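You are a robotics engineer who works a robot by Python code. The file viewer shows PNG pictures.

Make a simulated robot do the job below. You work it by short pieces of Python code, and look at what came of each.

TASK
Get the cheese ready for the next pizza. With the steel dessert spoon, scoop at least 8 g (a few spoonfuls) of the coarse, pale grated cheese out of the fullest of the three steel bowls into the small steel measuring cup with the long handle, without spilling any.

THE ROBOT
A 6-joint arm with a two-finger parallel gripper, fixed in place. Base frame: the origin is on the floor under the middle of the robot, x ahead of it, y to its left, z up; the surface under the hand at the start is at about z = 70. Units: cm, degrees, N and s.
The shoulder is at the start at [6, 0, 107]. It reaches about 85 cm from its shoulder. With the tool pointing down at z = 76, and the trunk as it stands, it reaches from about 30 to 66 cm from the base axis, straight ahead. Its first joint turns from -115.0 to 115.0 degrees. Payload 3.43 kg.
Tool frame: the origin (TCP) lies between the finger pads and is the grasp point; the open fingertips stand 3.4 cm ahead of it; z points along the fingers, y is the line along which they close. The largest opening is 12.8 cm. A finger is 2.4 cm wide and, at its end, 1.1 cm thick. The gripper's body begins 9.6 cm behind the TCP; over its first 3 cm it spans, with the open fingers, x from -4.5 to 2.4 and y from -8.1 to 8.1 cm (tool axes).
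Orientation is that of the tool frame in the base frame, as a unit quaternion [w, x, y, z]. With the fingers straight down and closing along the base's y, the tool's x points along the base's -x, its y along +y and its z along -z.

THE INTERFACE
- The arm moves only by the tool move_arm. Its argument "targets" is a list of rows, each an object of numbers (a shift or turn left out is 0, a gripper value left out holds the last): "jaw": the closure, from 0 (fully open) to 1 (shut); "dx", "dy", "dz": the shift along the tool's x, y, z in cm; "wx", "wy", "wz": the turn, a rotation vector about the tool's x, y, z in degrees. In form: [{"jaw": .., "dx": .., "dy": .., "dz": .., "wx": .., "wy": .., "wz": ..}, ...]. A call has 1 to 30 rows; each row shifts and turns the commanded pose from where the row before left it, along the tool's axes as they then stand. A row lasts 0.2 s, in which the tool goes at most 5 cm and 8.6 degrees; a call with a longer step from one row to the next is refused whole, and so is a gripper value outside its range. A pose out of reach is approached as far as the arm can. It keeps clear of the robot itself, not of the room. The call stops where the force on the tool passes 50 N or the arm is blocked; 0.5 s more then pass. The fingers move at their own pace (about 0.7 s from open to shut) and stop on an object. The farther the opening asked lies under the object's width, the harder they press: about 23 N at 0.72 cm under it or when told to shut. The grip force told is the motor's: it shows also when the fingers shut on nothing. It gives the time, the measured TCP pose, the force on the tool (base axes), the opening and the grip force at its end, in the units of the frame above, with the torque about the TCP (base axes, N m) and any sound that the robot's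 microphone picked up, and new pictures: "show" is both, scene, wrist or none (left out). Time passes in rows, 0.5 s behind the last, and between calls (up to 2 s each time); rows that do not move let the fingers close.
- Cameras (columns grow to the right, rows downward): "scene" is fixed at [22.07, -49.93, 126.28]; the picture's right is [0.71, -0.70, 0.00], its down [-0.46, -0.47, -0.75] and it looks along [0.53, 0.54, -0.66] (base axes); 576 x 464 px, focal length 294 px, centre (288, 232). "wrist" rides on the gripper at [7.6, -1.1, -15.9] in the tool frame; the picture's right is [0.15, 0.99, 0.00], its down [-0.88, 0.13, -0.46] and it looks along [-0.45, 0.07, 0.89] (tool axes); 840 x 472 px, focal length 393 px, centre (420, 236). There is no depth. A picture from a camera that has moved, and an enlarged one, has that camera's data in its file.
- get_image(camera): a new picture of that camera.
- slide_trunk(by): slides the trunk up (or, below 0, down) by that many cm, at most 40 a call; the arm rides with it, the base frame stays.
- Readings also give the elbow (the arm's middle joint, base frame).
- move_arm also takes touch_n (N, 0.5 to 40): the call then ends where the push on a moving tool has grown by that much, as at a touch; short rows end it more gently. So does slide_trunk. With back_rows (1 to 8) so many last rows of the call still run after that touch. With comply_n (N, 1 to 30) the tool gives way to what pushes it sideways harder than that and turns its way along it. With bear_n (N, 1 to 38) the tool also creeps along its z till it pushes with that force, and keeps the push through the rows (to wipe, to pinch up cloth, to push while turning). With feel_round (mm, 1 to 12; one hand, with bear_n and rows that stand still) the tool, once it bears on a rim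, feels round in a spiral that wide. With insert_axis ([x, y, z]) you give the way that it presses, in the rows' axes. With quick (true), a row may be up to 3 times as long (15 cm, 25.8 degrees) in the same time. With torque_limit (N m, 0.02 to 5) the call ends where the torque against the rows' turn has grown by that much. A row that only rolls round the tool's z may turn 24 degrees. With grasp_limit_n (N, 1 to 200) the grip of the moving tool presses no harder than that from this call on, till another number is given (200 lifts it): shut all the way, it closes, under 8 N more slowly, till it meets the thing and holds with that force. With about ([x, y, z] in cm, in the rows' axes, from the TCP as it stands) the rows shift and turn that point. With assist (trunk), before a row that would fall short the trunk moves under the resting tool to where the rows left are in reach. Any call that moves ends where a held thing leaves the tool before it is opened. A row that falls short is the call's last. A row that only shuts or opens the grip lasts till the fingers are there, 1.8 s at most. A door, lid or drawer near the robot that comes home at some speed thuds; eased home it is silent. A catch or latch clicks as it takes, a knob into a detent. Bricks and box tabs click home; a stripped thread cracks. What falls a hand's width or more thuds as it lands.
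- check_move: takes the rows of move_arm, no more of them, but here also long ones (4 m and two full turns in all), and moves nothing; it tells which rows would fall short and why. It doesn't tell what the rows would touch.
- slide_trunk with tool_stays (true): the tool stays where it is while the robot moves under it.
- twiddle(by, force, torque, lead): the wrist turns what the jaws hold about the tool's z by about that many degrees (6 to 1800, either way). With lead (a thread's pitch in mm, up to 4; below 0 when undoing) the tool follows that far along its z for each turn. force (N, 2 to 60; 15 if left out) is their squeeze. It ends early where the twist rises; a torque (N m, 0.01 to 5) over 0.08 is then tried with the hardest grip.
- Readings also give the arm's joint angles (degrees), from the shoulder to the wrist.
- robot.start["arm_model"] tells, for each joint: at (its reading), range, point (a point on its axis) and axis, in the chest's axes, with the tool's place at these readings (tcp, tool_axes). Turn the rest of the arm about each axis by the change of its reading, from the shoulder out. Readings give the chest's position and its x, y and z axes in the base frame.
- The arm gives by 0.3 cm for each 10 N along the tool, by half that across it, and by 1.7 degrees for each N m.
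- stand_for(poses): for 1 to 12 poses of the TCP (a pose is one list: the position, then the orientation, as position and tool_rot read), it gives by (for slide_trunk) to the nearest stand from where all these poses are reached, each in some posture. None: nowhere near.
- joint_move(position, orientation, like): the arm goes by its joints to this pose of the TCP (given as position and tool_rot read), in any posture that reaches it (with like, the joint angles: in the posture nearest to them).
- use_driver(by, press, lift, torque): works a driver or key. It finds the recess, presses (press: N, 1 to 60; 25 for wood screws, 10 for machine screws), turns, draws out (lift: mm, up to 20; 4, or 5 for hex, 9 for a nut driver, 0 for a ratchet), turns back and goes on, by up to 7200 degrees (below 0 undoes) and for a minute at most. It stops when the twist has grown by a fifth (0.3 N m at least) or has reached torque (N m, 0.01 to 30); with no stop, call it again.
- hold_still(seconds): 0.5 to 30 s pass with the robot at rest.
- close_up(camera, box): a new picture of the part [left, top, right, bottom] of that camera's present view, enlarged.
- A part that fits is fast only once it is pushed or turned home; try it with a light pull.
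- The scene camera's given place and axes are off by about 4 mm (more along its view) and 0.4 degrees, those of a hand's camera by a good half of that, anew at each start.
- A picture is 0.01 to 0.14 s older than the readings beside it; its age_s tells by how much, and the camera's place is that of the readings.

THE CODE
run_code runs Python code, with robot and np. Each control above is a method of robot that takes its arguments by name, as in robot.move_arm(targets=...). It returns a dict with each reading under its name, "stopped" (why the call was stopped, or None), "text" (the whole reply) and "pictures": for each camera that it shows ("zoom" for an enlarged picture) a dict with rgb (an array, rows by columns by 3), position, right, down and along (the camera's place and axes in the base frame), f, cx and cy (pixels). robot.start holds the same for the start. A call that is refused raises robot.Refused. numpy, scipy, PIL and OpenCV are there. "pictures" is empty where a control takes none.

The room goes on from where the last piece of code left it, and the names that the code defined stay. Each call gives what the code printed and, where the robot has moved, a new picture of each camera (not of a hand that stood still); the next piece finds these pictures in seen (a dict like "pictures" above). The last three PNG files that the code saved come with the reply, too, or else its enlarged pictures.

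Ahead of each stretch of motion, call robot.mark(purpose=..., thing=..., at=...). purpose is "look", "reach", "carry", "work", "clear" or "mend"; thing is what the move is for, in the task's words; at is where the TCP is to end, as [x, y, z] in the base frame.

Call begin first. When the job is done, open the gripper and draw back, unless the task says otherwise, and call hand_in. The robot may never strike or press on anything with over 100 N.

Request:
begin()

```text
The code runs in /workdir/runs/start0.
t: 0.0
position: [38.66, 24.59, 90.87]
tool_rot: [0.0, 0.0, 1.0, 0.0]
wrist_force: [-0.6, 0.0, 1.1]
moment: [0.01, -0.02, 0.05]
opening: 12.8
gripper_force: 0.0
joint angles: [-36.9, 24.2, 0.0, 105.6, 0.0, 50.2, 36.9]
elbow: [18.29, 9.4, 132.58]
trunk travel left (down, up): [-75.0, 24.0]
chest position: [0.01, -0.04, 107.05]
chest axes: [[1.0, 0.0, 0.0], [0.0, 1.0, 0.0], [0.0, 0.0, 1.0]]
at 0 s; pictures: scene, wrist
```

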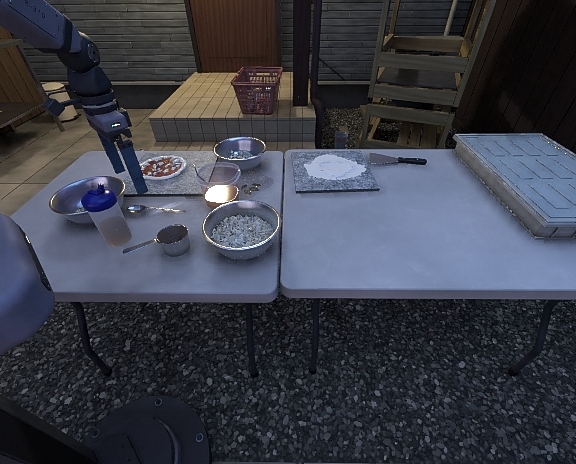

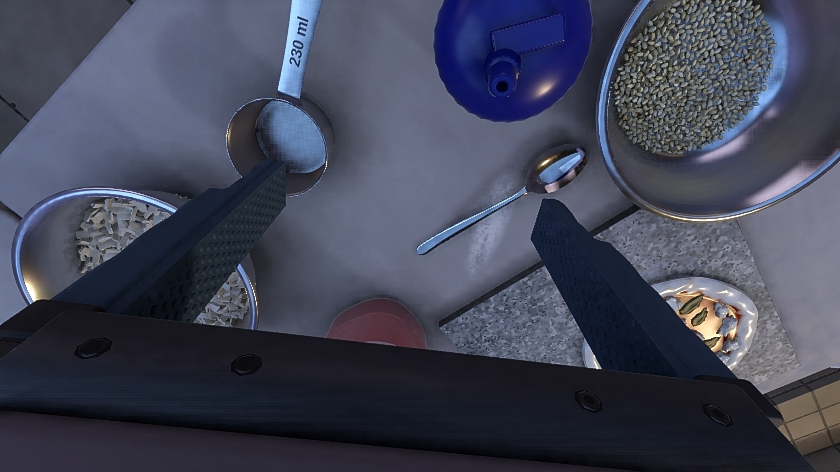

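```python
import json
print(robot.start.keys())
print(robot.start['arm_model'])
for k,v in robot.start['pictures'].items():
    print(k,{a:b for a,b in v.items() if a!='rgb'})
from PIL import Image
z=robot.close_up(camera='scene',box=[30,120,300,290])
print(z['text'])
Image.fromarray(z['pictures']['zoom']['rgb']).save('a.png')
z=robot.close_up(camera='scene',box=[190,180,300,270])
Image.fromarray(z['pictures']['zoom']['rgb']).save('b.png')
z=robot.close_up(camera='scene',box=[100,180,210,270])
Image.fromarray(z['pictures']['zoom']['rgb']).save('c.png')
```

```text
dict_keys(['stopped', 'text', 't', 'position', 'tool_rot', 'wrist_force', 'moment', 'opening', 'gripper_force', 'joint angles', 'elbow', 'trunk travel left (down, up)', 'chest position', 'chest axes', 'pictures', 'arm_model'])
{'at': [-36.92, 24.21, 0.0, 105.59, -0.01, 50.2, 36.92], 'range': [[-112.0, 112.0], [-18.0, 155.0], [0.0, 0.0], [2.0, 147.0], [-164.0, 164.0], [-115.0, 115.0], [-172.0, 172.0]], 'point': [[6.0, 0.0, -10.0], [6.0, 0.0, 0.0], [8.92, 2.19, 8.13], [18.29, 9.23, 25.65], [26.03, 15.05, 22.14], [38.69, 24.56, 8.95], [38.69, 24.56, 1.95]], 'axis': [[0.0, 0.0, -1.0], [-0.6007, 0.7995, 0.0], [0.0, 0.0, 0.0], [-0.6007, 0.7995, 0.0], [0.6143, 0.4615, -0.64], [-0.6008, 0.7994, -0.0001], [0.0001, -0.0001, -1.0]], 'slides': [False, False, False, False, False, False, False], 'tcp': [38.69, 24.56, -16.15], 'tool_axes': [[-1.0, 0.0, -0.0001], [0.0, 1.0, -0.0001], [0.0001, -0.0001, -1.0]]}
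scene {'position': array([ 22.07, -49.93, 126.28]), 'right': array([ 0.7124, -0.7018,  0.    ]), 'down': array([-0.4607, -0.4677, -0.7543]), 'along': array([ 0.5294,  0.5374, -0.6565]), 'f': 293.5, 'cx': 288.0, 'cy': 232.0, 'age_s': 0.09}
wrist {'position': array([ 31.01,  23.28, 106.76]), 'right': array([-0.146 ,  0.9893,  0.0023]), 'down': array([0.8809, 0.129 , 0.4554]), 'along': array([ 0.4503,  0.0686, -0.8903]), 'f': 392.8, 'cx': 420.0, 'cy': 236.0, 'age_s': 0.036}
2.13 times; it has an f, cx and cy of its own
at 0 s; pictures: a.png, b.png, c.png
```

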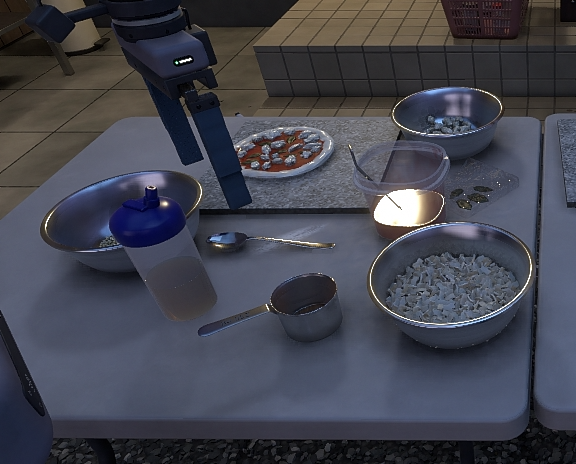

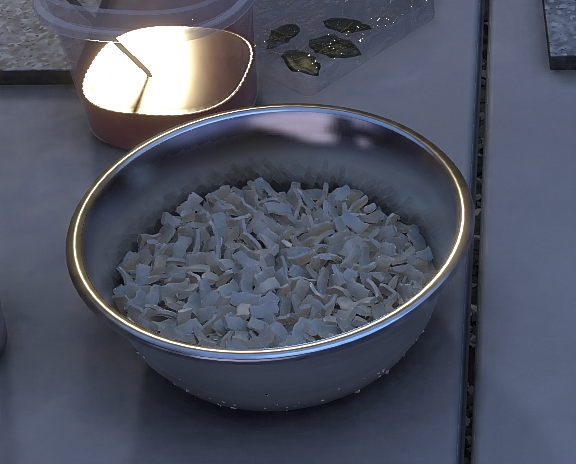

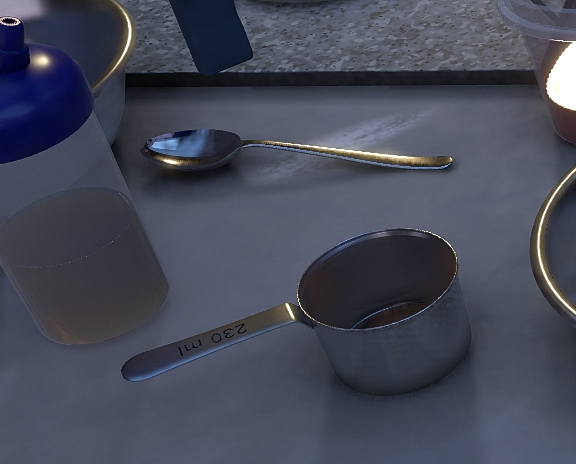

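```python
P={}
def zoom(cam,box,name,key=None):
    z=robot.close_up(camera=cam,box=box)['pictures']['zoom']
    Image.fromarray(z['rgb']).save(name+'.png')
    P[key or name]=z
    print(name,{a:b for a,b in z.items() if a!='rgb'},z['rgb'].shape)
    return z
zoom('wrist',[400,130,610,270],'w_spoon')
zoom('wrist',[180,60,400,220],'w_cup')
zoom('wrist',[0,160,290,350],'w_bowl')
```

```text
w_spoon {'position': array([ 31.01,  23.28, 106.76]), 'right': array([-0.146 ,  0.9893,  0.0023]), 'down': array([0.8809, 0.129 , 0.4554]), 'along': array([ 0.4503,  0.0686, -0.8903]), 'f': 1324.2, 'cx': 133.4, 'cy': 357.4, 'age_s': 0.036} (472, 840, 3)
w_cup {'position': array([ 31.01,  23.28, 106.76]), 'right': array([-0.146 ,  0.9893,  0.0023]), 'down': array([0.8809, 0.129 , 0.4554]), 'along': array([ 0.4503,  0.0686, -0.8903]), 'f': 1158.7, 'cx': 803.5, 'cy': 519.2, 'age_s': 0.036} (472, 840, 3)
w_bowl {'position': array([ 31.01,  23.28, 106.76]), 'right': array([-0.146 ,  0.9893,  0.0023]), 'down': array([0.8809, 0.129 , 0.4554]), 'along': array([ 0.4503,  0.0686, -0.8903]), 'f': 975.7, 'cx': 1043.4, 'cy': 188.8, 'age_s': 0.036} (472, 840, 3)
at 0 s; pictures: w_spoon.png, w_cup.png, w_bowl.png
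```

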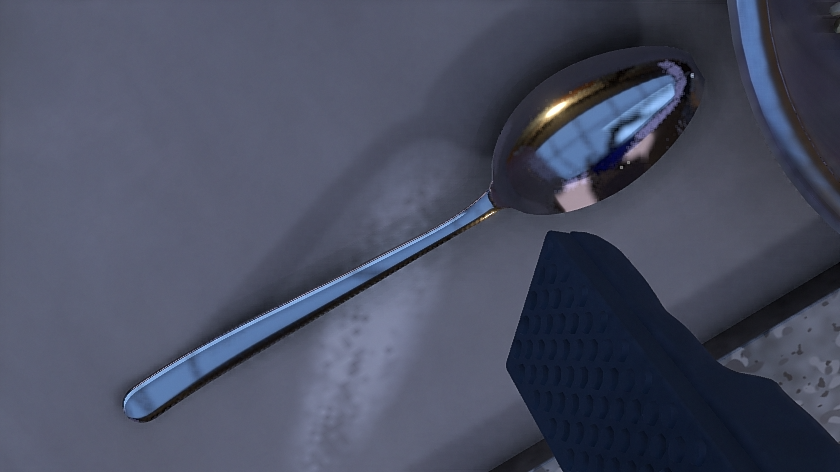

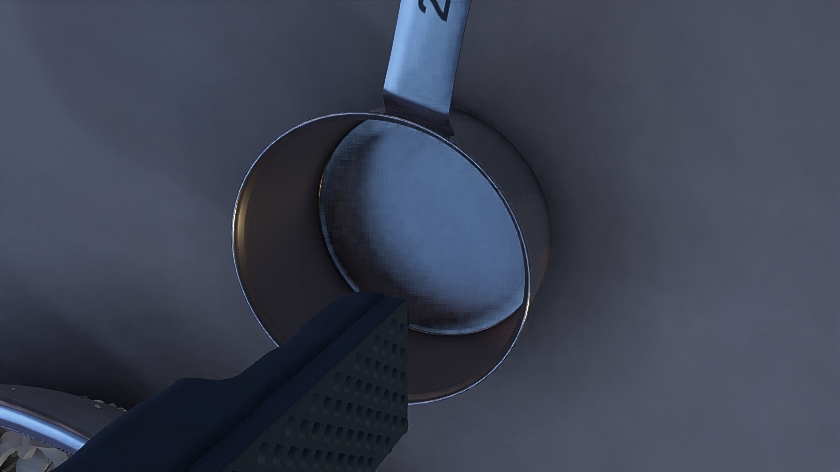

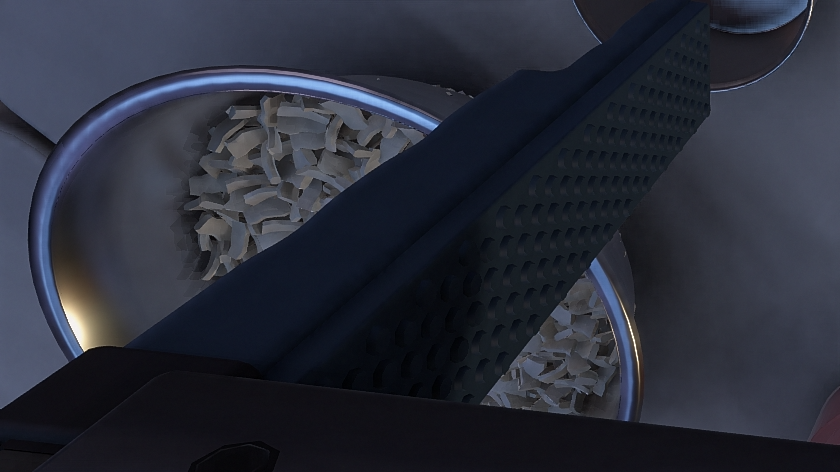

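```python
zoom('scene',[115,180,195,235],'s_spoon')
zoom('scene',[190,180,300,270],'s_bowl')
zoom('scene',[200,120,290,190],'s_bowl3')
```

```text
s_spoon {'position': array([ 22.07, -49.93, 126.28]), 'right': array([ 0.7124, -0.7018,  0.    ]), 'down': array([-0.4607, -0.4677, -0.7543]), 'along': array([ 0.5294,  0.5374, -0.6565]), 'f': 2113.0, 'cx': 1245.6, 'cy': 408.4, 'age_s': 0.09} (464, 576, 3)
s_bowl {'position': array([ 22.07, -49.93, 126.28]), 'right': array([ 0.7124, -0.7018,  0.    ]), 'down': array([-0.4607, -0.4677, -0.7543]), 'along': array([ 0.5294,  0.5374, -0.6565]), 'f': 1513.0, 'cx': 509.7, 'cy': 268.1, 'age_s': 0.09} (464, 576, 3)
s_bowl3 {'position': array([ 22.07, -49.93, 126.28]), 'right': array([ 0.7124, -0.7018,  0.    ]), 'down': array([-0.4607, -0.4677, -0.7543]), 'along': array([ 0.5294,  0.5374, -0.6565]), 'f': 1878.2, 'cx': 563.2, 'cy': 724.8, 'age_s': 0.09} (464, 576, 3)
at 0 s; pictures: s_spoon.png, s_bowl.png, s_bowl3.png
```

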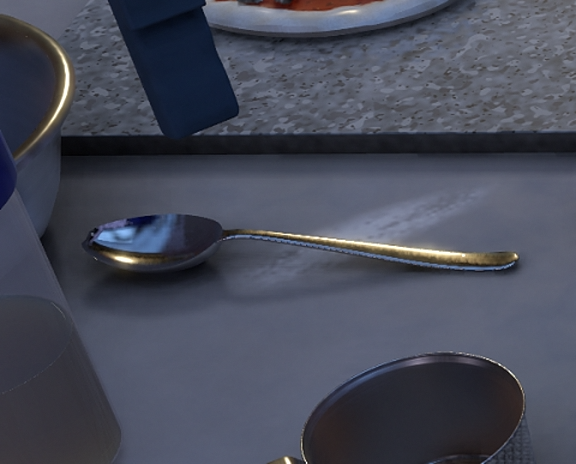

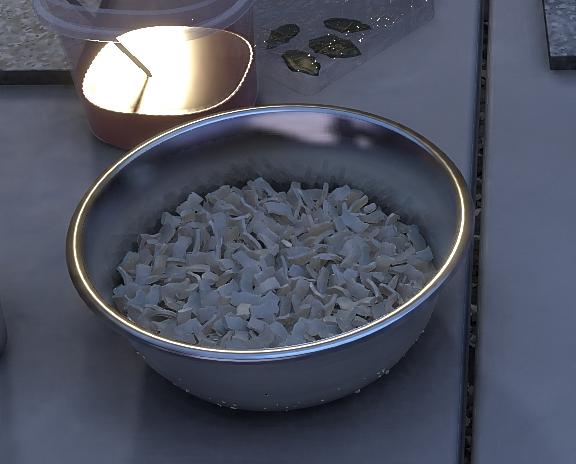

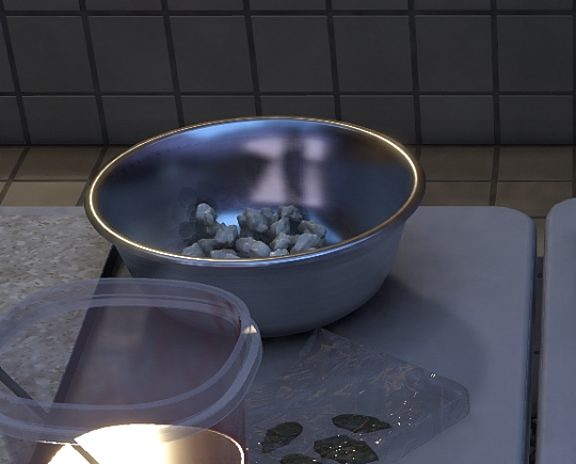

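```python
from scipy.optimize import least_squares
from scipy.spatial.transform import Rotation as Rot
P['w0']=robot.start['pictures']['wrist'];P['s0']=robot.start['pictures']['scene']
def ray(c,u,v):
    d=np.array(c['along'])+np.array(c['right'])*(u-c['cx'])/c['f']+np.array(c['down'])*(v-c['cy'])/c['f']
    return np.array(c['position'],float),d/np.linalg.norm(d)
def onz(c,u,v,z):
    o,d=ray(c,u,v);return o+d*(z-o[2])/d[2]
def proj(c,p):
    q=np.asarray(p,float)-np.array(c['position']);w=q@np.array(c['along'])
    return np.stack([c['cx']+c['f']*(q@np.array(c['right']))/w,c['cy']+c['f']*(q@np.array(c['down']))/w],-1)
def tri(*obs):
    A=np.zeros((3,3));b=np.zeros(3);L=[]
    for c,u,v in obs:
        o,d=ray(c,u,v);M=np.eye(3)-np.outer(d,d);A+=M;b+=M@o;L.append((o,M))
    p=np.linalg.solve(A,b)
    return p.round(2),[round(float(np.linalg.norm(M@(p-o))),2) for o,M in L]
print('tip',tri((P['w_spoon'],699,62),(P['s_spoon'],83,243)))
print('neck',tri((P['w_spoon'],495,201),(P['s_spoon'],222,235)))
print('end',tri((P['w_spoon'],126,412),(P['s_spoon'],520,259)))
zoom('scene',[100,180,210,270],'s_cup')
def fitcircle(obs,x0):
    def res(x):
        r=[]
        for c,pts in obs:
            for u,v in pts:
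                p=onz(c,u,v,x[2]);r.append(np.hypot(p[0]-x[0],p[1]-x[1])-x[3])
        return r
    s=least_squares(res,x0);return s.x.round(2),np.round(s.fun,2)
print('cup',fitcircle([(P['w_cup'],[(233,235),(255,160),(300,124),(355,113),(420,127),(480,170),(520,230),(530,285),(515,345),(470,388),(420,403),(250,305)]),(P['s_cup'],[(298,295),(312,265),(350,240),(400,229),(440,238),(459,265),(445,295),(400,319),(350,329),(315,320)])],[40,5,75,4]))
print('bowl outer',fitcircle([(P['w_bowl'],[(29,240),(45,160),(100,104),(180,73),(250,66),(330,77),(410,103),(610,265),(635,325),(643,380),(45,315)]),(P['s_bowl'],[(66,248),(90,187),(160,135),(240,109),(300,104),(380,117),(450,162),(474,220),(450,278),(380,331),(300,357),(240,362),(160,348),(90,303)])],[50,-10,78,10]))
print('cup handle', tri((P['w_cup'],420,105),(P['s_cup'],291,313)))
```

```text
tip (array([38.25, 40.41, 70.05]), [0.14, 0.14])
neck (array([42.78, 35.65, 70.7 ]), [0.05, 0.05])
end (array([51.8 , 26.19, 69.68]), [0.04, 0.04])
s_cup {'position': array([ 22.07, -49.93, 126.28]), 'right': array([ 0.7124, -0.7018,  0.    ]), 'down': array([-0.4607, -0.4677, -0.7543]), 'along': array([ 0.5294,  0.5374, -0.6565]), 'f': 1513.0, 'cx': 973.7, 'cy': 268.1, 'age_s': 0.09} (464, 576, 3)
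cup (array([41.11, 13.02, 74.94,  3.99]), array([ 0.05,  0.15,  0.17,  0.16,  0.15,  0.09,  0.11,  0.09,  0.08,
        0.01, -0.02,  0.01, -0.15, -0.18, -0.16, -0.04,  0.  ,  0.09,
        0.05, -0.29, -0.18, -0.18]))
bowl outer (array([55.46,  1.27, 77.4 , 10.35]), array([ 0.17,  0.14,  0.02, -0.02,  0.01, -0.02,  0.  ,  0.24,  0.22,
        0.25,  0.31, -0.08, -0.11, -0.19, -0.09, -0.03, -0.04, -0.14,
       -0.02, -0.09, -0.12, -0.06, -0.03, -0.11, -0.19]))
cup handle (array([36.73, 13.97, 74.63]), [0.12, 0.12])
at 0 s; pictures: s_cup.png
```

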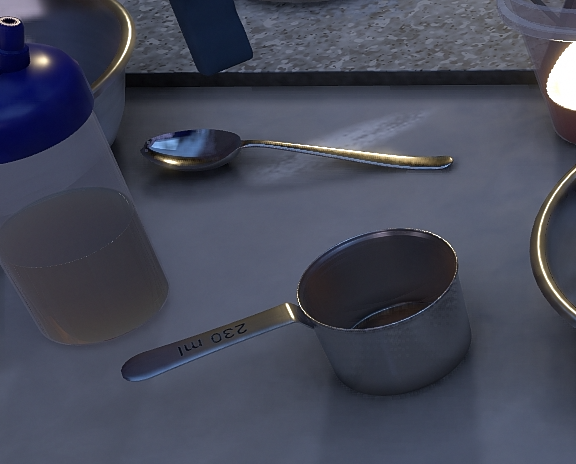

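```python
tip0=np.array([38.25,40.41,70.05]);end0=np.array([51.8,26.19,69.68])
d0=tip0-end0;d0[2]=0;L0=np.linalg.norm(d0);d0/=L0;n0=np.cross([0,0,1],d0)
print(L0,d0,np.degrees(np.arctan2(d0[1],d0[0])))
zoom('scene',[118,192,158,224],'s_sp1')
zoom('scene',[150,194,190,226],'s_sp2')
zoom('scene',[185,150,275,215],'s_tub')
print('bottle top',tri((P['w0'],502,86),(P['s0'],100.5,186)))
print('bottle base',onz(P['s_cup'],100,305,69.4))
```

```text
19.64206964655201 [-0.68984584  0.7239563   0.        ] 133.6179068676657
s_sp1 {'position': array([ 22.07, -49.93, 126.28]), 'right': array([ 0.7124, -0.7018,  0.    ]), 'down': array([-0.4607, -0.4677, -0.7543]), 'along': array([ 0.5294,  0.5374, -0.6565]), 'f': 4226.0, 'cx': 2448.0, 'cy': 577.6, 'age_s': 0.09} (464, 576, 3)
s_sp2 {'position': array([ 22.07, -49.93, 126.28]), 'right': array([ 0.7124, -0.7018,  0.    ]), 'down': array([-0.4607, -0.4677, -0.7543]), 'along': array([ 0.5294,  0.5374, -0.6565]), 'f': 4226.0, 'cx': 1987.2, 'cy': 548.8, 'age_s': 0.09} (464, 576, 3)
s_tub {'position': array([ 22.07, -49.93, 126.28]), 'right': array([ 0.7124, -0.7018,  0.    ]), 'down': array([-0.4607, -0.4677, -0.7543]), 'along': array([ 0.5294,  0.5374, -0.6565]), 'f': 1878.2, 'cx': 659.2, 'cy': 548.8, 'age_s': 0.09} (464, 576, 3)
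bottle top (array([32.67, 27.48, 86.94]), [0.11, 0.11])
bottle base [31.06939613 28.55591385 69.4       ]
at 0 s; pictures: s_sp1.png, s_sp2.png, s_tub.png
```

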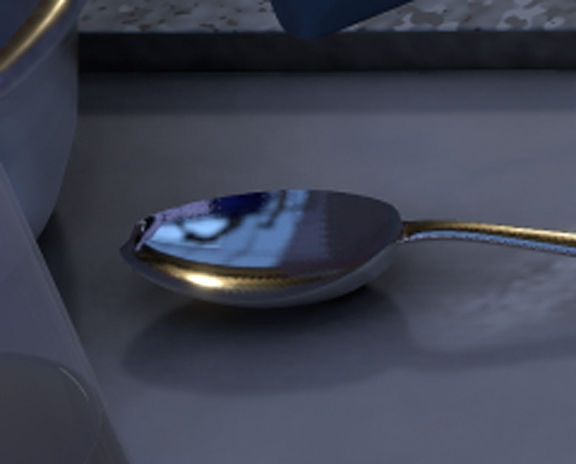

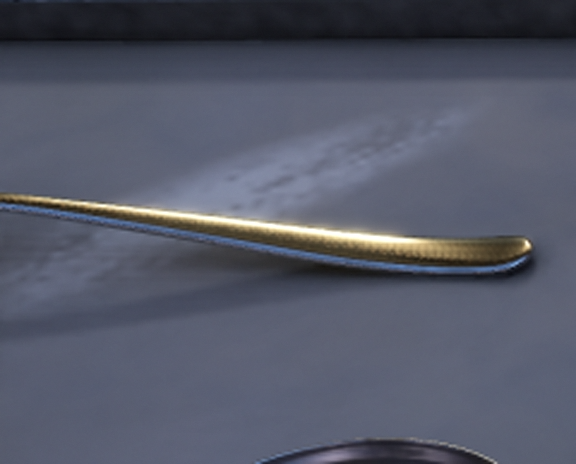

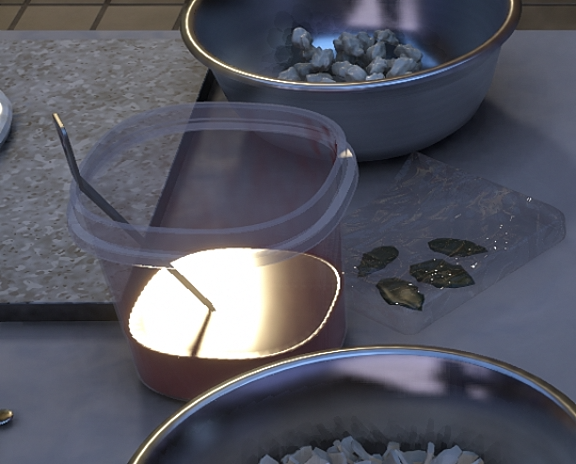

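```python
def onplane(c,u,v,p0,n):
    o,d=ray(c,u,v);return o+d*((p0-o)@n)/(d@n)
def sl(p): q=p-end0; return np.array([q@d0,q@n0,p[2]]).round(2)
# top face centre line from scene
for k,pts in [('s_sp2',[(531,245),(480,250),(420,252),(360,247),(300,238),(200,223),(100,209),(5,198)]),('s_sp1',[(570,236),(500,228),(450,225),(402,227),(122,250)])]:
    for u,v in pts: print(k,(u,v),sl(onplane(P[k],u,v,end0,n0)))
print('near lower edge')
for u,v,w in [(480,275,.55),(420,275,.58),(360,271,.55),(300,261,.5),(200,242,.42),(100,223,.35),(5,209,.3)]:
    print(sl(onplane(P['s_sp2'],u,v,end0+n0*w,n0)))
# width in the wrist picture
for a,b,z in [((135,387),(155,418),69.6),((200,346),(218,378),69.6),((300,297),(314,322),70.0),((400,245),(411,263),70.4),((470,206),(480,222),70.7),((560,70),(630,185),70.4)]:
    print(sl(onz(P['w_spoon'],*a,z)),sl(onz(P['w_spoon'],*b,z)))
# cup bottom
print('cup bottom',fitcircle([(P['w_cup'],[(320,205),(330,160),(330,255),(360,292),(420,331),(470,334),(510,317)]),(P['s_cup'],[(335,373),(360,390),(390,394),(430,385),(460,363)])],[41,13,69.5,3.6]))
# tub
for z in [77,78,79,80,81]:
    print(z,[onz(P['s_tub'],u,v,z)[:2].round(1) for u,v in [(68,215),(120,262),(220,260),(330,225),(358,165),(300,108),(140,115)]])
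print([onz(P['w0'],u,v,69.3).round(1) for u,v in [(335,320),(378,298),(410,310),(439,323),(637,206)]])
print([onz(P['s_tub'],u,v,69.3).round(1) for u,v in [(140,385),(175,402),(345,345),(0,321),(110,321)]])
```

```text
s_sp2 (531, 245) [4.000e-02 0.000e+00 6.986e+01]
s_sp2 (480, 250) [ 1.22 -0.   69.69]
s_sp2 (420, 252) [ 2.59  0.   69.6 ]
s_sp2 (360, 247) [ 3.91 -0.   69.71]
s_sp2 (300, 238) [ 5.2  -0.   69.93]
s_sp2 (200, 223) [ 7.34  0.   70.29]
s_sp2 (100, 209) [ 9.48  0.   70.63]
s_sp2 (5, 198) [11.52  0.   70.88]
s_sp1 (570, 236) [ 9.25  0.   70.68]
s_sp1 (500, 228) [10.76 -0.   70.86]
s_sp1 (450, 225) [11.86  0.   70.92]
s_sp1 (402, 227) [12.96  0.   70.84]
s_sp1 (122, 250) [19.52 -0.   70.06]
near lower edge
[ 1.12  0.55 69.42]
[ 2.45  0.58 69.41]
[ 3.79  0.55 69.46]
[ 5.1   0.5  69.67]
[ 7.25  0.42 70.08]
[ 9.38  0.35 70.5 ]
[11.43  0.3  70.8 ]
[ 0.77  0.58 69.6 ] [ 0.64 -0.72 69.6 ]
[ 3.28  0.6  69.6 ] [ 3.11 -0.68 69.6 ]
[ 6.8  0.4 70. ] [ 6.7  -0.57 70.  ]
[10.17  0.31 70.4 ] [10.14 -0.38 70.4 ]
[12.45  0.33 70.7 ] [12.44 -0.27 70.7 ]
[16.42  2.29 70.4 ] [16.54 -1.91 70.4 ]
cup bottom (array([41.16, 13.02, 69.9 ,  3.49]), array([ 0.04,  0.09,  0.02, -0.15, -0.04,  0.01,  0.05,  0.04, -0.12,
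       -0.07,  0.05,  0.07]))
77 [array([58.6, 29.4]), array([58.1, 23.8]), array([61.6, 20.6]), array([67.4, 19.4]), array([72. , 23.2]), array([73.6, 30.4]), array([66.9, 35.8])]
78 [array([57.8, 27.8]), array([57.3, 22.3]), array([60.8, 19.2]), array([66.5, 18. ]), array([71. , 21.7]), array([72.5, 28.8]), array([66. , 34.1])]
79 [array([57.1, 26.2]), array([56.6, 20.8]), array([60. , 17.7]), array([65.5, 16.6]), array([70. , 20.2]), array([71.5, 27.1]), array([65.1, 32.4])]
80 [array([56.4, 24.6]), array([55.9, 19.3]), array([59.2, 16.3]), array([64.6, 15.2]), array([69. , 18.8]), array([70.5, 25.5]), array([64.2, 30.6])]
81 [array([55.6, 23. ]), array([55.1, 17.8]), array([58.4, 14.9]), array([63.7, 13.8]), array([68. , 17.3]), array([69.4, 23.9]), array([63.3, 28.9])]
[array([62.7, 17.7, 69.3]), array([58.7, 22.5, 69.3]), array([59.9, 26.4, 69.3]), array([61.3, 30.2, 69.3]), array([43.3, 47.8, 69.3])]
[array([58. , 24.6, 69.3]), array([58.5, 22.1, 69.3]), array([67.7, 20. , 69.3]), array([55.9, 34.8, 69.3]), array([60.1, 30.7, 69.3])]
at 0 s; pictures: none, as the robot has not moved
```

```python
zoom('wrist',[310,280,450,360],'w_tub')
zoom('scene',[0,60,200,260],'s_left')
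for z in [80,82,84,86]: print('sauce spoon end',onz(P['s_tub'],57,117,z).round(1))
for z in [77,78,79,80]: print('at rim',onz(P['s_tub'],80,185,z).round(1))
for z in [72,73,74]: print('at sauce',onz(P['s_tub'],212,310,z).round(1), [onz(P['s_tub'],u,v,z)[:2].round(1) for u,v in [(128,325),(160,354),(300,345),(340,285),(260,249)]])
BC=np.array([55.46,1.27])
for z in [72,73,74,75]:
    print(z,[round(float(np.linalg.norm(onz(P['s_bowl'],u,v,z)[:2]-BC)),1) for u,v in [(115,290),(135,250),(180,205),(230,188),(290,186),(350,192),(400,220),(437,265)]],
     [round(float(np.linalg.norm(onz(P['w_bowl'],u,v,z)[:2]-BC)),1) for u,v in [(205,270),(190,200),(210,135),(240,105),(615,370),(605,320)]])
```

```text
w_tub {'position': array([ 31.01,  23.28, 106.76]), 'right': array([-0.146 ,  0.9893,  0.0023]), 'down': array([0.8809, 0.129 , 0.4554]), 'along': array([ 0.4503,  0.0686, -0.8903]), 'f': 2317.4, 'cx': 656.0, 'cy': -259.6, 'age_s': 0.036} (472, 840, 3)
s_left {'position': array([ 22.07, -49.93, 126.28]), 'right': array([ 0.7124, -0.7018,  0.    ]), 'down': array([-0.4607, -0.4677, -0.7543]), 'along': array([ 0.5294,  0.5374, -0.6565]), 'f': 680.9, 'cx': 668.2, 'cy': 399.0, 'age_s': 0.09} (464, 576, 3)
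sauce spoon end [61.1 33.4 80. ]
sauce spoon end [59.4 29.8 82. ]
sauce spoon end [57.7 26.2 84. ]
sauce spoon end [56.  22.6 86. ]
at rim [60.6 31.6 77. ]
at rim [59.8 29.9 78. ]
at rim [59.  28.3 79. ]
at rim [58.2 26.6 80. ]
at sauce [62.6 24.  72. ] [array([58.7, 25.9]), array([58.5, 22.6]), array([63.9, 18.3]), array([68.7, 21.3]), array([67.8, 27.1])]
at sauce [61.8 22.7 73. ] [array([58.1, 24.5]), array([57.8, 21.2]), array([63.2, 17. ]), array([67.8, 20. ]), array([66.9, 25.7])]
at sauce [61.1 21.3 74. ] [array([57.4, 23.1]), array([57.1, 19.9]), array([62.4, 15.8]), array([67. , 18.7]), array([66.1, 24.3])]
72 [9.1, 9.5, 10.5, 10.4, 9.8, 9.6, 8.9, 8.6] [9.6, 9.3, 8.9, 8.6, 8.7, 7.3]
73 [8.7, 8.7, 9.3, 9.1, 8.5, 8.5, 8.1, 8.4] [8.5, 8.5, 8.5, 8.5, 8.6, 7.5]
74 [8.4, 8.0, 8.2, 7.8, 7.2, 7.4, 7.4, 8.3] [7.6, 7.8, 8.2, 8.4, 8.7, 7.9]
75 [8.3, 7.5, 7.1, 6.6, 5.9, 6.4, 6.9, 8.4] [6.6, 7.3, 8.1, 8.5, 8.8, 8.3]
at 0 s; pictures: w_tub.png, s_left.png
```

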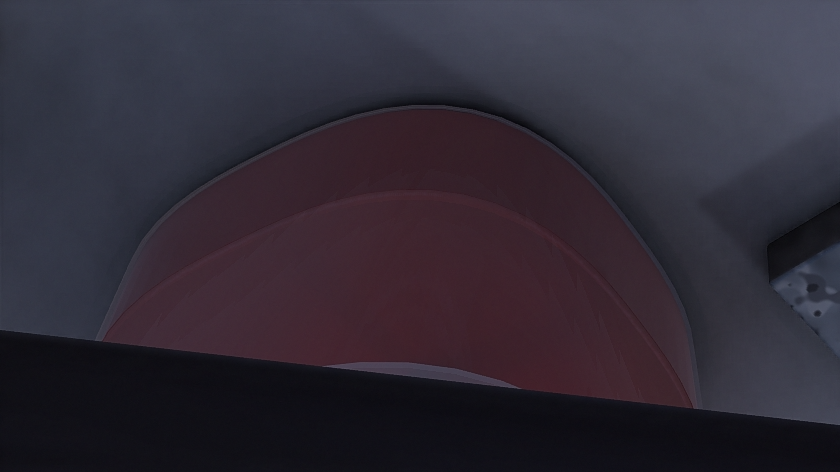

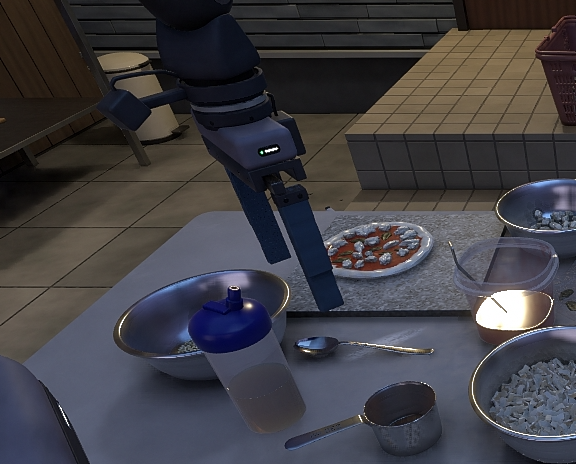

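```python
from PIL import ImageDraw
z=zoom('scene',[35,70,175,205],'s_hand')
def quat2R(q): return Rot.from_quat([q[1],q[2],q[3],q[0]]).as_matrix()
p=np.array(robot.start['position']);R=quat2R(robot.start['tool_rot'])
im=Image.fromarray(z['rgb']).resize((1152,928),Image.LANCZOS);dr=ImageDraw.Draw(im)
import itertools
cs=list(itertools.product([-4.5,2.4],[-8.1,8.1],[-9.6,-12.6]))
for a in cs:
    for b in cs:
        if sum(x!=y for x,y in zip(a,b))==1:
            dr.line([tuple(2*proj(z,p+R@np.array(a))),tuple(2*proj(z,p+R@np.array(b)))],fill='yellow')
for y in [-7.5,-6.4,6.4,7.5]:
    dr.line([tuple(2*proj(z,p+R@np.array([-1.2,y,3.4]))),tuple(2*proj(z,p+R@np.array([1.2,y,3.4])))],fill='red')
im.save('s_hand.png')
for y in [-6.4,6.4]:
    print([proj(P['w0'],p+R@np.array([x,y,3.4])).round(1) for x in [-1.2,1.2]])
w=Image.fromarray(P['w0']['rgb'])
zoom('wrist',[490,170,630,270],'w_fing')
print([proj(P['w_fing'],p+R@np.array([x,6.4,3.4])).round(1) for x in [-1.2,1.2]])
```

```text
s_hand {'position': array([ 22.07, -49.93, 126.28]), 'right': array([ 0.7124, -0.7018,  0.    ]), 'down': array([-0.4607, -0.4677, -0.7543]), 'along': array([ 0.5294,  0.5374, -0.6565]), 'f': 1008.7, 'cx': 917.0, 'cy': 556.8, 'age_s': 0.09} (464, 576, 3)
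[array([299.7, 204.9]), array([300.1, 161.2])]
[array([533.9, 236.1]), array([546.6, 195.8])]
w_fing {'position': array([ 31.01,  23.28, 106.76]), 'right': array([-0.146 ,  0.9893,  0.0023]), 'down': array([0.8809, 0.129 , 0.4554]), 'along': array([ 0.4503,  0.0686, -0.8903]), 'f': 1853.9, 'cx': -240.8, 'cy': 311.5, 'age_s': 0.036} (472, 840, 3)
[array([297., 312.]), array([356.7, 121.8])]
at 0 s; pictures: s_hand.png, w_fing.png
```

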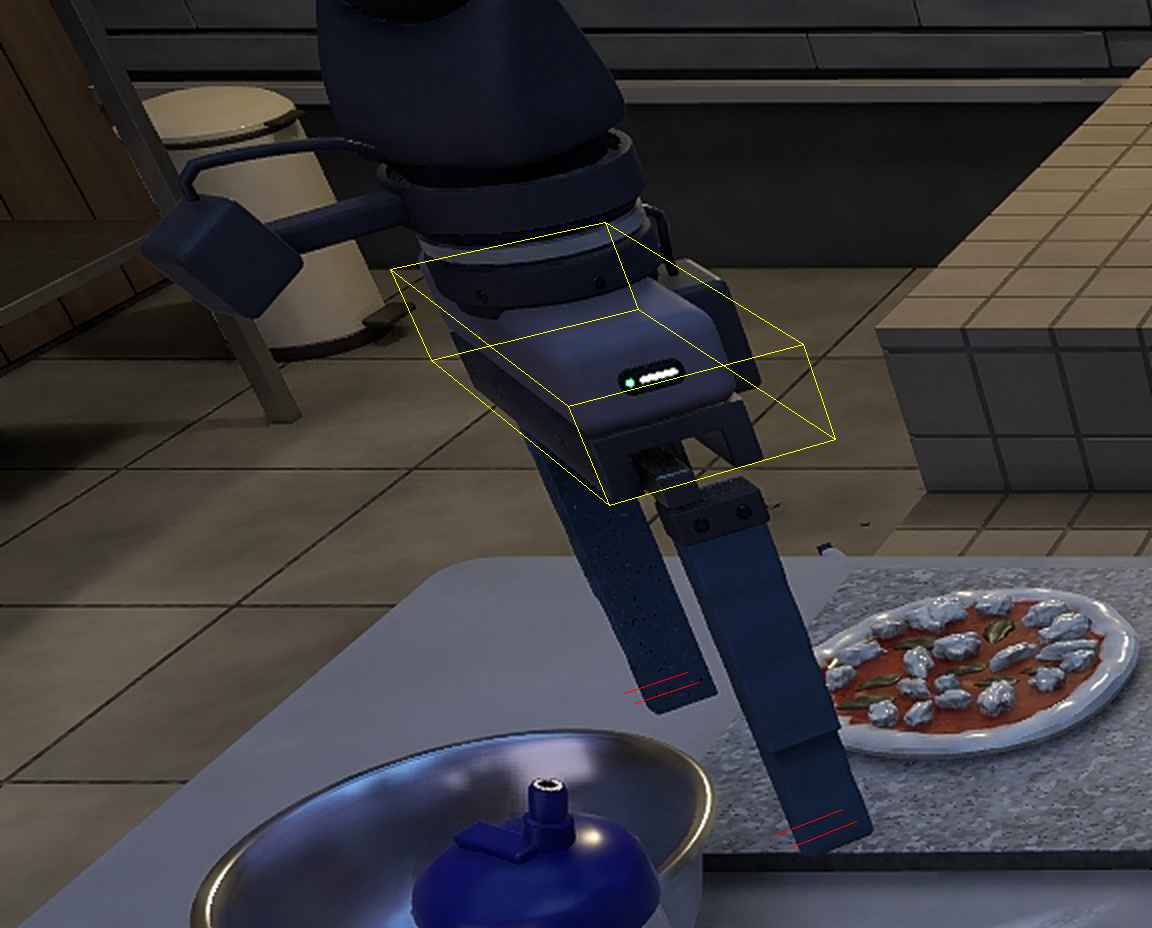

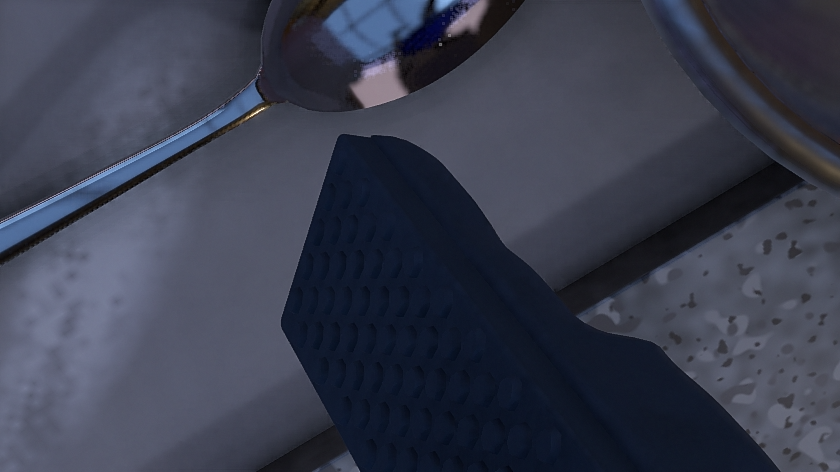

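```python
ez=np.array([0,0,1.])
def toolR(az,lean):
    # lean>0: fingers point forward along heading az; tool x toward the heading
    a=np.radians(az);t=np.radians(lean);d=np.array([np.cos(a),np.sin(a),0])
    z=-np.cos(t)*ez+np.sin(t)*d;x=np.cos(t)*d+np.sin(t)*ez
    return np.stack([x,np.cross(z,x),z],1)
S={'p':np.array(robot.start['position']),'R':quat2R(robot.start['tool_rot'])}
LOG=[]
def upd(r):
    S['p']=np.array(r['position']);S['R']=quat2R(r['tool_rot']);S['r']=r;LOG.append(r['text'])
def rows_from(poses,jaws=None):
    p,R=S['p'],S['R'];rows=[]
    for i,(q,Q) in enumerate(poses):
        d=R.T@(q-p);w=np.degrees(Rot.from_matrix(R.T@Q).as_rotvec())
        row=dict(zip(['dx','dy','dz','wx','wy','wz'],[round(float(v),4) for v in list(d)+list(w)]))
        if jaws is not None: row['jaw']=float(jaws[i])
        rows.append(row);p,R=q,Q
    return rows
def ease(t): return t*t*(3-2*t)
def line(p0,R0,p1,R1,n,f=ease):
    w=Rot.from_matrix(R0.T@R1).as_rotvec()
    return [(p0+(p1-p0)*f(t),R0@Rot.from_rotvec(w*f(t)).as_matrix()) for t in np.arange(1,n+1)/n]
def go(poses,jaws=None,**k):
    r=robot.move_arm(targets=rows_from(poses,jaws),**k);upd(r);print(r['text']);return r
Rg=toolR(133.6,20)
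tipg=end0+d0*8.3;tipg[2]=69.35+0.1+1.2*np.sin(np.radians(20))
pg=tipg-3.4*Rg[:,2]
ppre=pg+np.array([0,0,3.5])
path=line(S['p'],S['R'],ppre,Rg,11)
jaws=[min(0.69,0.69*(i+1)/7) for i in range(11)]
print(pg,ppre)
print(robot.check_move(targets=rows_from(path,jaws))['text'])
robot.mark(purpose='reach',thing='steel dessert spoon',at=pg.round(1).tolist())
r=go(path,jaws)
```

```text
[46.87621638 31.35672063 73.05537908] [46.87621638 31.35672063 76.55537908]
every row is in reach
t: 2.6
position: [47.0, 31.29, 76.49]
tool_rot: [-0.157, 0.388, 0.905, 0.068]
wrist_force: [-0.7, -0.2, -0.1]
moment: [-0.03, -0.03, -0.03]
opening: 3.98
gripper_force: 0.0
joint angles: [-28.3, 62.9, 0.0, 68.2, 23.0, 56.5, 60.6]
elbow: [30.67, 13.15, 117.73]
joints allow a turn about the tool's z of: [110.0, -230.0]
trunk travel left (down, up): [-75.0, 24.0]
chest position: [0.01, -0.04, 107.05]
chest axes: [[1.0, 0.0, 0.0], [0.0, 1.0, 0.0], [0.0, 0.0, 1.0]]
at 3 s; pictures: scene, wrist
```

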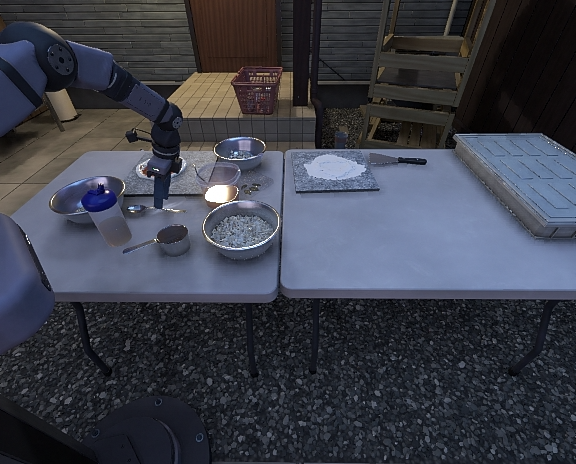

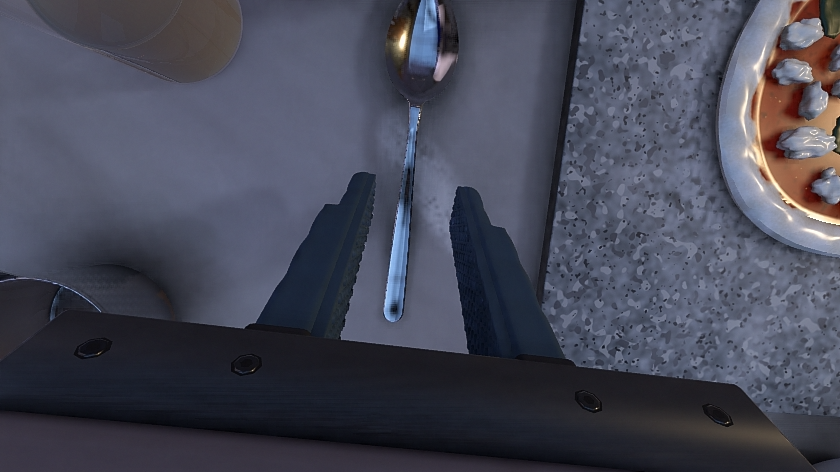

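```python
P['w1']=seen['wrist'];P['s1']=seen['scene'];pose1=(S['p'].copy(),S['R'].copy())
zoom('wrist',[330,150,500,340],'w1_h')
zoom('wrist',[340,0,500,130],'w1_b')
zoom('scene',[120,175,190,230],'s1_f')
p,R=pose1
for y in [-2,2]:
    print([proj(P['w1_h'],p+R@np.array([x,y,3.4])).round(1) for x in [-1.2,1.2]])
    print([proj(P['s1_f'],p+R@np.array([x,y,3.4])).round(1) for x in [-1.2,1.2]])
print(proj(P['w1_h'],end0),proj(P['w1_b'],[42.78,35.65,70.7]))
```

```text
w1_h {'position': array([44.95, 31.83, 94.  ]), 'right': array([0.6216, 0.7819, 0.0485]), 'down': array([ 0.7722, -0.6219,  0.13  ]), 'along': array([ 0.1318, -0.0434, -0.9903]), 'f': 975.7, 'cx': 432.4, 'cy': 213.6, 'age_s': 0.048} (472, 840, 3)
w1_b {'position': array([44.95, 31.83, 94.  ]), 'right': array([0.6216, 0.7819, 0.0485]), 'down': array([ 0.7722, -0.6219,  0.13  ]), 'along': array([ 0.1318, -0.0434, -0.9903]), 'f': 1426.1, 'cx': 420.0, 'cy': 856.9, 'age_s': 0.048} (472, 840, 3)
s1_f {'position': array([ 22.07, -49.93, 126.28]), 'right': array([ 0.7124, -0.7018,  0.    ]), 'down': array([-0.4607, -0.4677, -0.7543]), 'along': array([ 0.5294,  0.5374, -0.6565]), 'f': 2414.9, 'cx': 1382.4, 'cy': 474.7, 'age_s': 0.068} (464, 576, 3)
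[array([333.1, 162.5]), array([344.9,  56.5])]
[array([331.9, 264.1]), array([265.7, 245.3])]
[array([515.4, 187. ]), array([536.6,  83.7])]
[array([369.2, 202.9]), array([305.3, 184.4])]
[380.91234636 431.52202881] [452.02021279 410.55688348]
at 3 s; pictures: w1_h.png, w1_b.png, s1_f.png
```

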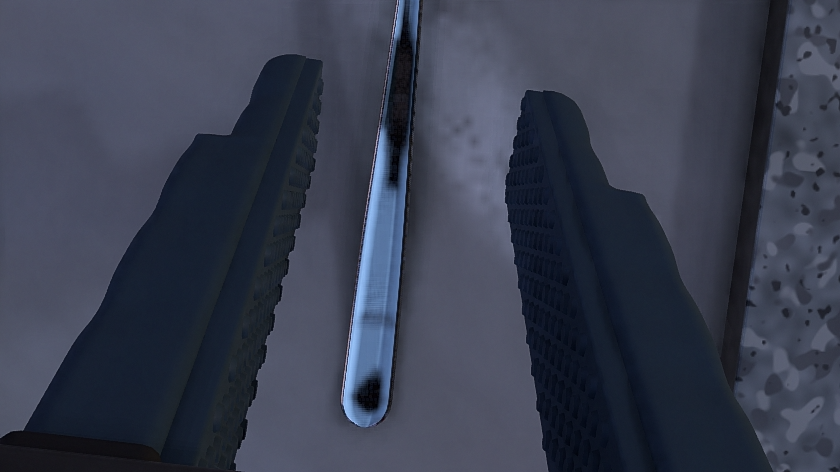

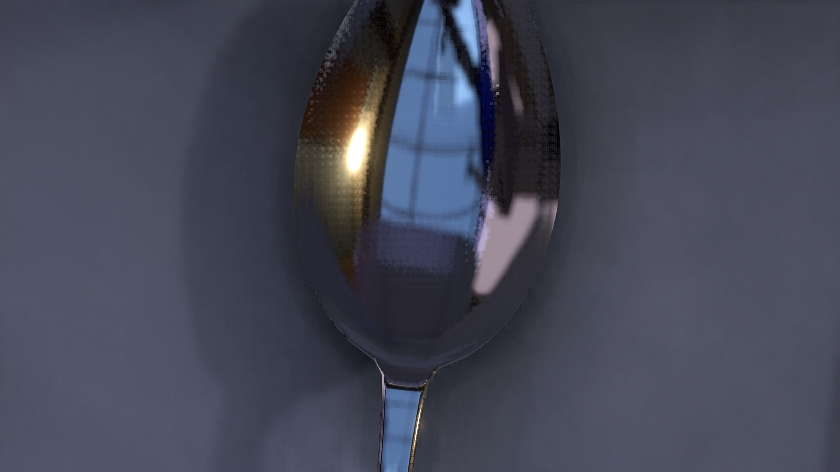

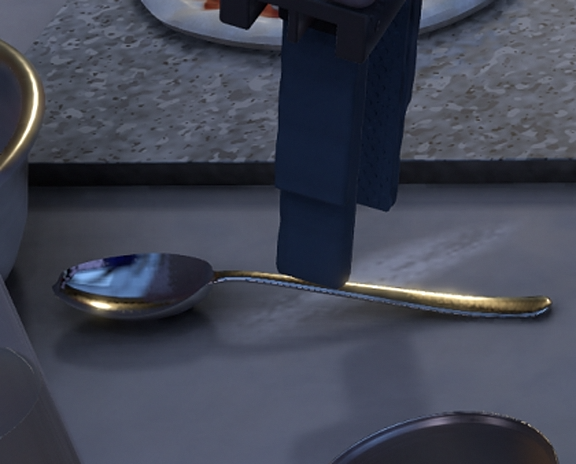

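```python
pose0=(np.array(robot.start['position']),quat2R(robot.start['tool_rot']))
def adj(c,x,kind):
    B=np.stack([c['right'],c['down'],c['along']],1)
    e=x[0:6] if kind=='w' else x[6:12]
    B2=B@Rot.from_rotvec(np.radians(e[3:])).as_matrix()
    o=dict(c);o['position']=np.array(c['position'])+B@e[:3];o['right'],o['down'],o['along']=B2.T
    return o
def kind(k): return 'w' if k[0]=='w' else 's'
fobs=[('w_fing',pose0,12.8,1,1.2,0,(341,134),3),('w_fing',pose0,12.8,1,-1.2,0,(281,322),4),
('w_cup',pose0,12.8,-1,1.2,0,(407,299),3),('w_cup',pose0,12.8,-1,-1.2,0,(408,428),4),
('w1_h',pose1,3.98,-1,1.2,0,(322,60),2),('w1_h',pose1,3.98,1,1.2,0,(526,91),2),
('s1_f',pose1,3.98,1,-1.2,0,(389,212),3),('s1_f',pose1,3.98,-1,1.2,0.7,(277,272),5),('s1_f',pose1,3.98,-1,-1.2,0.7,(345,291),5),
('s_hand',pose0,12.8,1,1.2,0,(325,357.5),1.5),('s_hand',pose0,12.8,1,-1.2,0,(359,347.5),1.5),
('s_hand',pose0,12.8,-1,1.2,0.7,(402,429),2.5),('s_hand',pose0,12.8,-1,-1.2,0.7,(437,416),2.5)]
pobs=[(0,'w_spoon',(127,412),3),(0,'s_sp2',(533,250),5),(0,'w1_h',(365,425),2),
(1,'w_spoon',(495,201),3),(1,'s_sp1',(402,229),5),(1,'w1_b',(404,385),3),
(2,'w_spoon',(699,62),5),(2,'s_sp1',(122,250),5)]
cobs=[(0,'w_cup',[(233,235),(255,160),(300,124),(355,113),(420,127),(480,170),(520,230),(530,285),(515,345),(470,388),(420,403),(250,305)]),(0,'s_cup',[(298,295),(312,265),(350,240),(400,229),(440,238),(459,265),(445,295),(400,319),(350,329),(315,320)]),
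(1,'w_bowl',[(29,240),(45,160),(100,104),(180,73),(250,66),(330,77),(410,103),(610,265),(635,325),(643,380),(45,315)]),(1,'s_bowl',[(66,248),(90,187),(160,135),(240,109),(300,104),(380,117),(450,162),(474,220),(450,278),(380,331),(300,357),(240,362),(160,348),(90,303)])]
def res(x):
    r=list(x[0:3]/0.25)+list(x[3:6]/0.25)+list(x[6:9]/np.array([.4,.4,.7]))+list(x[9:12]/0.4)+[(x[12]-0.2)/0.2]
    for k,(p,R),op,sg,fx,ex,uv,s in fobs:
        r+=list((proj(adj(P[k],x,kind(k)),p+R@np.array([fx,sg*(op/2+x[12]+ex),3.4]))-uv)/s)
    for i,k,uv,s in pobs:
        r+=list((proj(adj(P[k],x,kind(k)),x[13+3*i:16+3*i])-uv)/s)
    for i,k,pts in cobs:
        c=x[22+4*i:26+4*i];cam=adj(P[k],x,kind(k))
        for u,v in pts:
            q=onz(cam,u,v,c[2]);r.append((np.hypot(*(q[:2]-c[:2]))-c[3])/0.15)
    return np.array(r)
x0=np.r_[np.zeros(12),0.2,end0,[42.78,35.65,70.7],tip0,[41.1,13,74.9,4],[55.5,1.3,77.4,10.3]]
s=least_squares(res,x0);X=s.x
np.set_printoptions(suppress=True,linewidth=160)
print(X[:6].round(2),X[6:12].round(2),X[12].round(2));print(X[13:22].reshape(3,3).round(2));print(X[22:].reshape(2,4).round(2))
print(s.fun[:13+26+16].round(1))
print(np.sqrt(np.diag(np.linalg.inv(s.jac.T@s.jac))).round(2))
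```

```text
[ 0.35 -0.2   0.37 -0.18  0.11 -0.09] [-0.23 -0.09 -0.48  0.1  -0.16  0.2 ] 0.12
[[51.36 26.58 70.21]
 [42.34 35.49 71.66]
 [37.83 40.2  70.99]]
[[40.9  13.65 75.18  3.96]
 [55.41  2.01 77.38 10.41]]
[ 1.4 -0.8  1.5 -0.7  0.4 -0.3 -0.6 -0.2 -0.7  0.3 -0.4  0.5 -0.4  0.7 -0.2  0.4  1.   1.7  0.5  1.2  1.  -1.9 -0.3 -0.4 -1.  -0.2  0.4  0.  -0.4 -0.4 -0.5
  1.3  0.4 -0.6 -0.3  0.4 -0.2 -0.4 -0.3 -0.2  0.7 -0.1  0.3 -0.1 -0.3 -1.5  0.3  0.3  0.   0.3 -0.8  0.  -0.2  0.1 -0.1]
[0.06 0.07 0.11 0.17 0.15 0.14 0.3  0.26 0.4  0.18 0.16 0.19 0.03 0.06 0.06 0.14 0.05 0.06 0.14 0.11 0.24 0.25 0.07 0.08 0.11 0.04 0.13 0.12 0.13 0.06]
at 3 s; pictures: none, as the robot has not moved
```

```python
def C(k): return adj(P[k],X,kind(k))
end0=X[13:16].copy();neck0=X[16:19].copy();tip0=X[19:22].copy()
d0=tip0-end0;d0[2]=0;L0=np.linalg.norm(d0);d0/=L0;n0=np.cross(ez,d0);az0=np.degrees(np.arctan2(d0[1],d0[0]))
print(L0,az0,sl(neck0))
for k,pts in [('s_sp2',[(531,245),(480,250),(420,252),(360,247),(300,238),(200,223),(100,209),(5,198)]),('s_sp1',[(570,236),(500,228),(450,225),(402,227),(122,250)])]:
    print([sl(onplane(C(k),u,v,end0,n0))[[0,2]].tolist() for u,v in pts])
Rg=toolR(az0,20)
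tipg=end0+d0*8.2;tipg[2]=70.1+1.2*np.sin(np.radians(20))
pg=tipg-3.4*Rg[:,2]
print(pg)
robot.mark(purpose='reach',thing='steel dessert spoon',at=pg.round(1).tolist())
r=go(line(S['p'],S['R'],pg,Rg,6),[0.69,0.72,0.75,0.78,0.8,0.8],touch_n=3)
zoom('scene',[120,180,190,235],'s2_f')
zoom('wrist',[330,120,500,340],'w2_h')
```

```text
19.201133835004118 134.8116021441534 [12.68  0.12 71.66]
[[-0.01, 70.4], [1.16, 70.25], [2.52, 70.19], [3.82, 70.33], [5.1, 70.57], [7.21, 70.98], [9.33, 71.35], [11.34, 71.65]]
[[9.11, 71.4], [10.6, 71.62], [11.68, 71.7], [12.76, 71.64], [19.22, 70.99]]
[46.40186833 31.57240817 73.70537908]
t: 4.4
position: [46.36, 31.63, 73.68]
tool_rot: [-0.161, 0.38, 0.908, 0.067]
wrist_force: [0.4, -0.4, 0.6]
moment: [-0.02, -0.01, -0.01]
opening: 2.53
gripper_force: 0.1
joint angles: [-28.8, 66.3, 0.0, 67.4, 23.9, 54.5, 58.7]
elbow: [31.34, 13.52, 115.58]
joints allow a turn about the tool's z of: [110.0, -230.0]
trunk travel left (down, up): [-75.0, 24.0]
chest position: [0.02, -0.05, 107.05]
chest axes: [[1.0, 0.0, -0.0001], [0.0, 1.0, 0.0001], [0.0001, -0.0001, 1.0]]
s2_f {'position': array([ 22.07, -49.93, 126.28]), 'right': array([ 0.7124, -0.7018,  0.    ]), 'down': array([-0.4607, -0.4677, -0.7543]), 'along': array([ 0.5294,  0.5374, -0.6565]), 'f': 2414.9, 'cx': 1382.4, 'cy': 433.6, 'age_s': 0.045} (464, 576, 3)
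w2_h {'position': array([44.38, 31.84, 91.28]), 'right': array([0.6087, 0.7919, 0.0494]), 'down': array([ 0.7825, -0.6096,  0.1269]), 'along': array([ 0.1306, -0.0386, -0.9907]), 'f': 842.7, 'cx': 430.7, 'cy': 248.9, 'age_s': 0.024} (472, 840, 3)
at 4 s; pictures: scene, wrist, s2_f.png, w2_h.png
```

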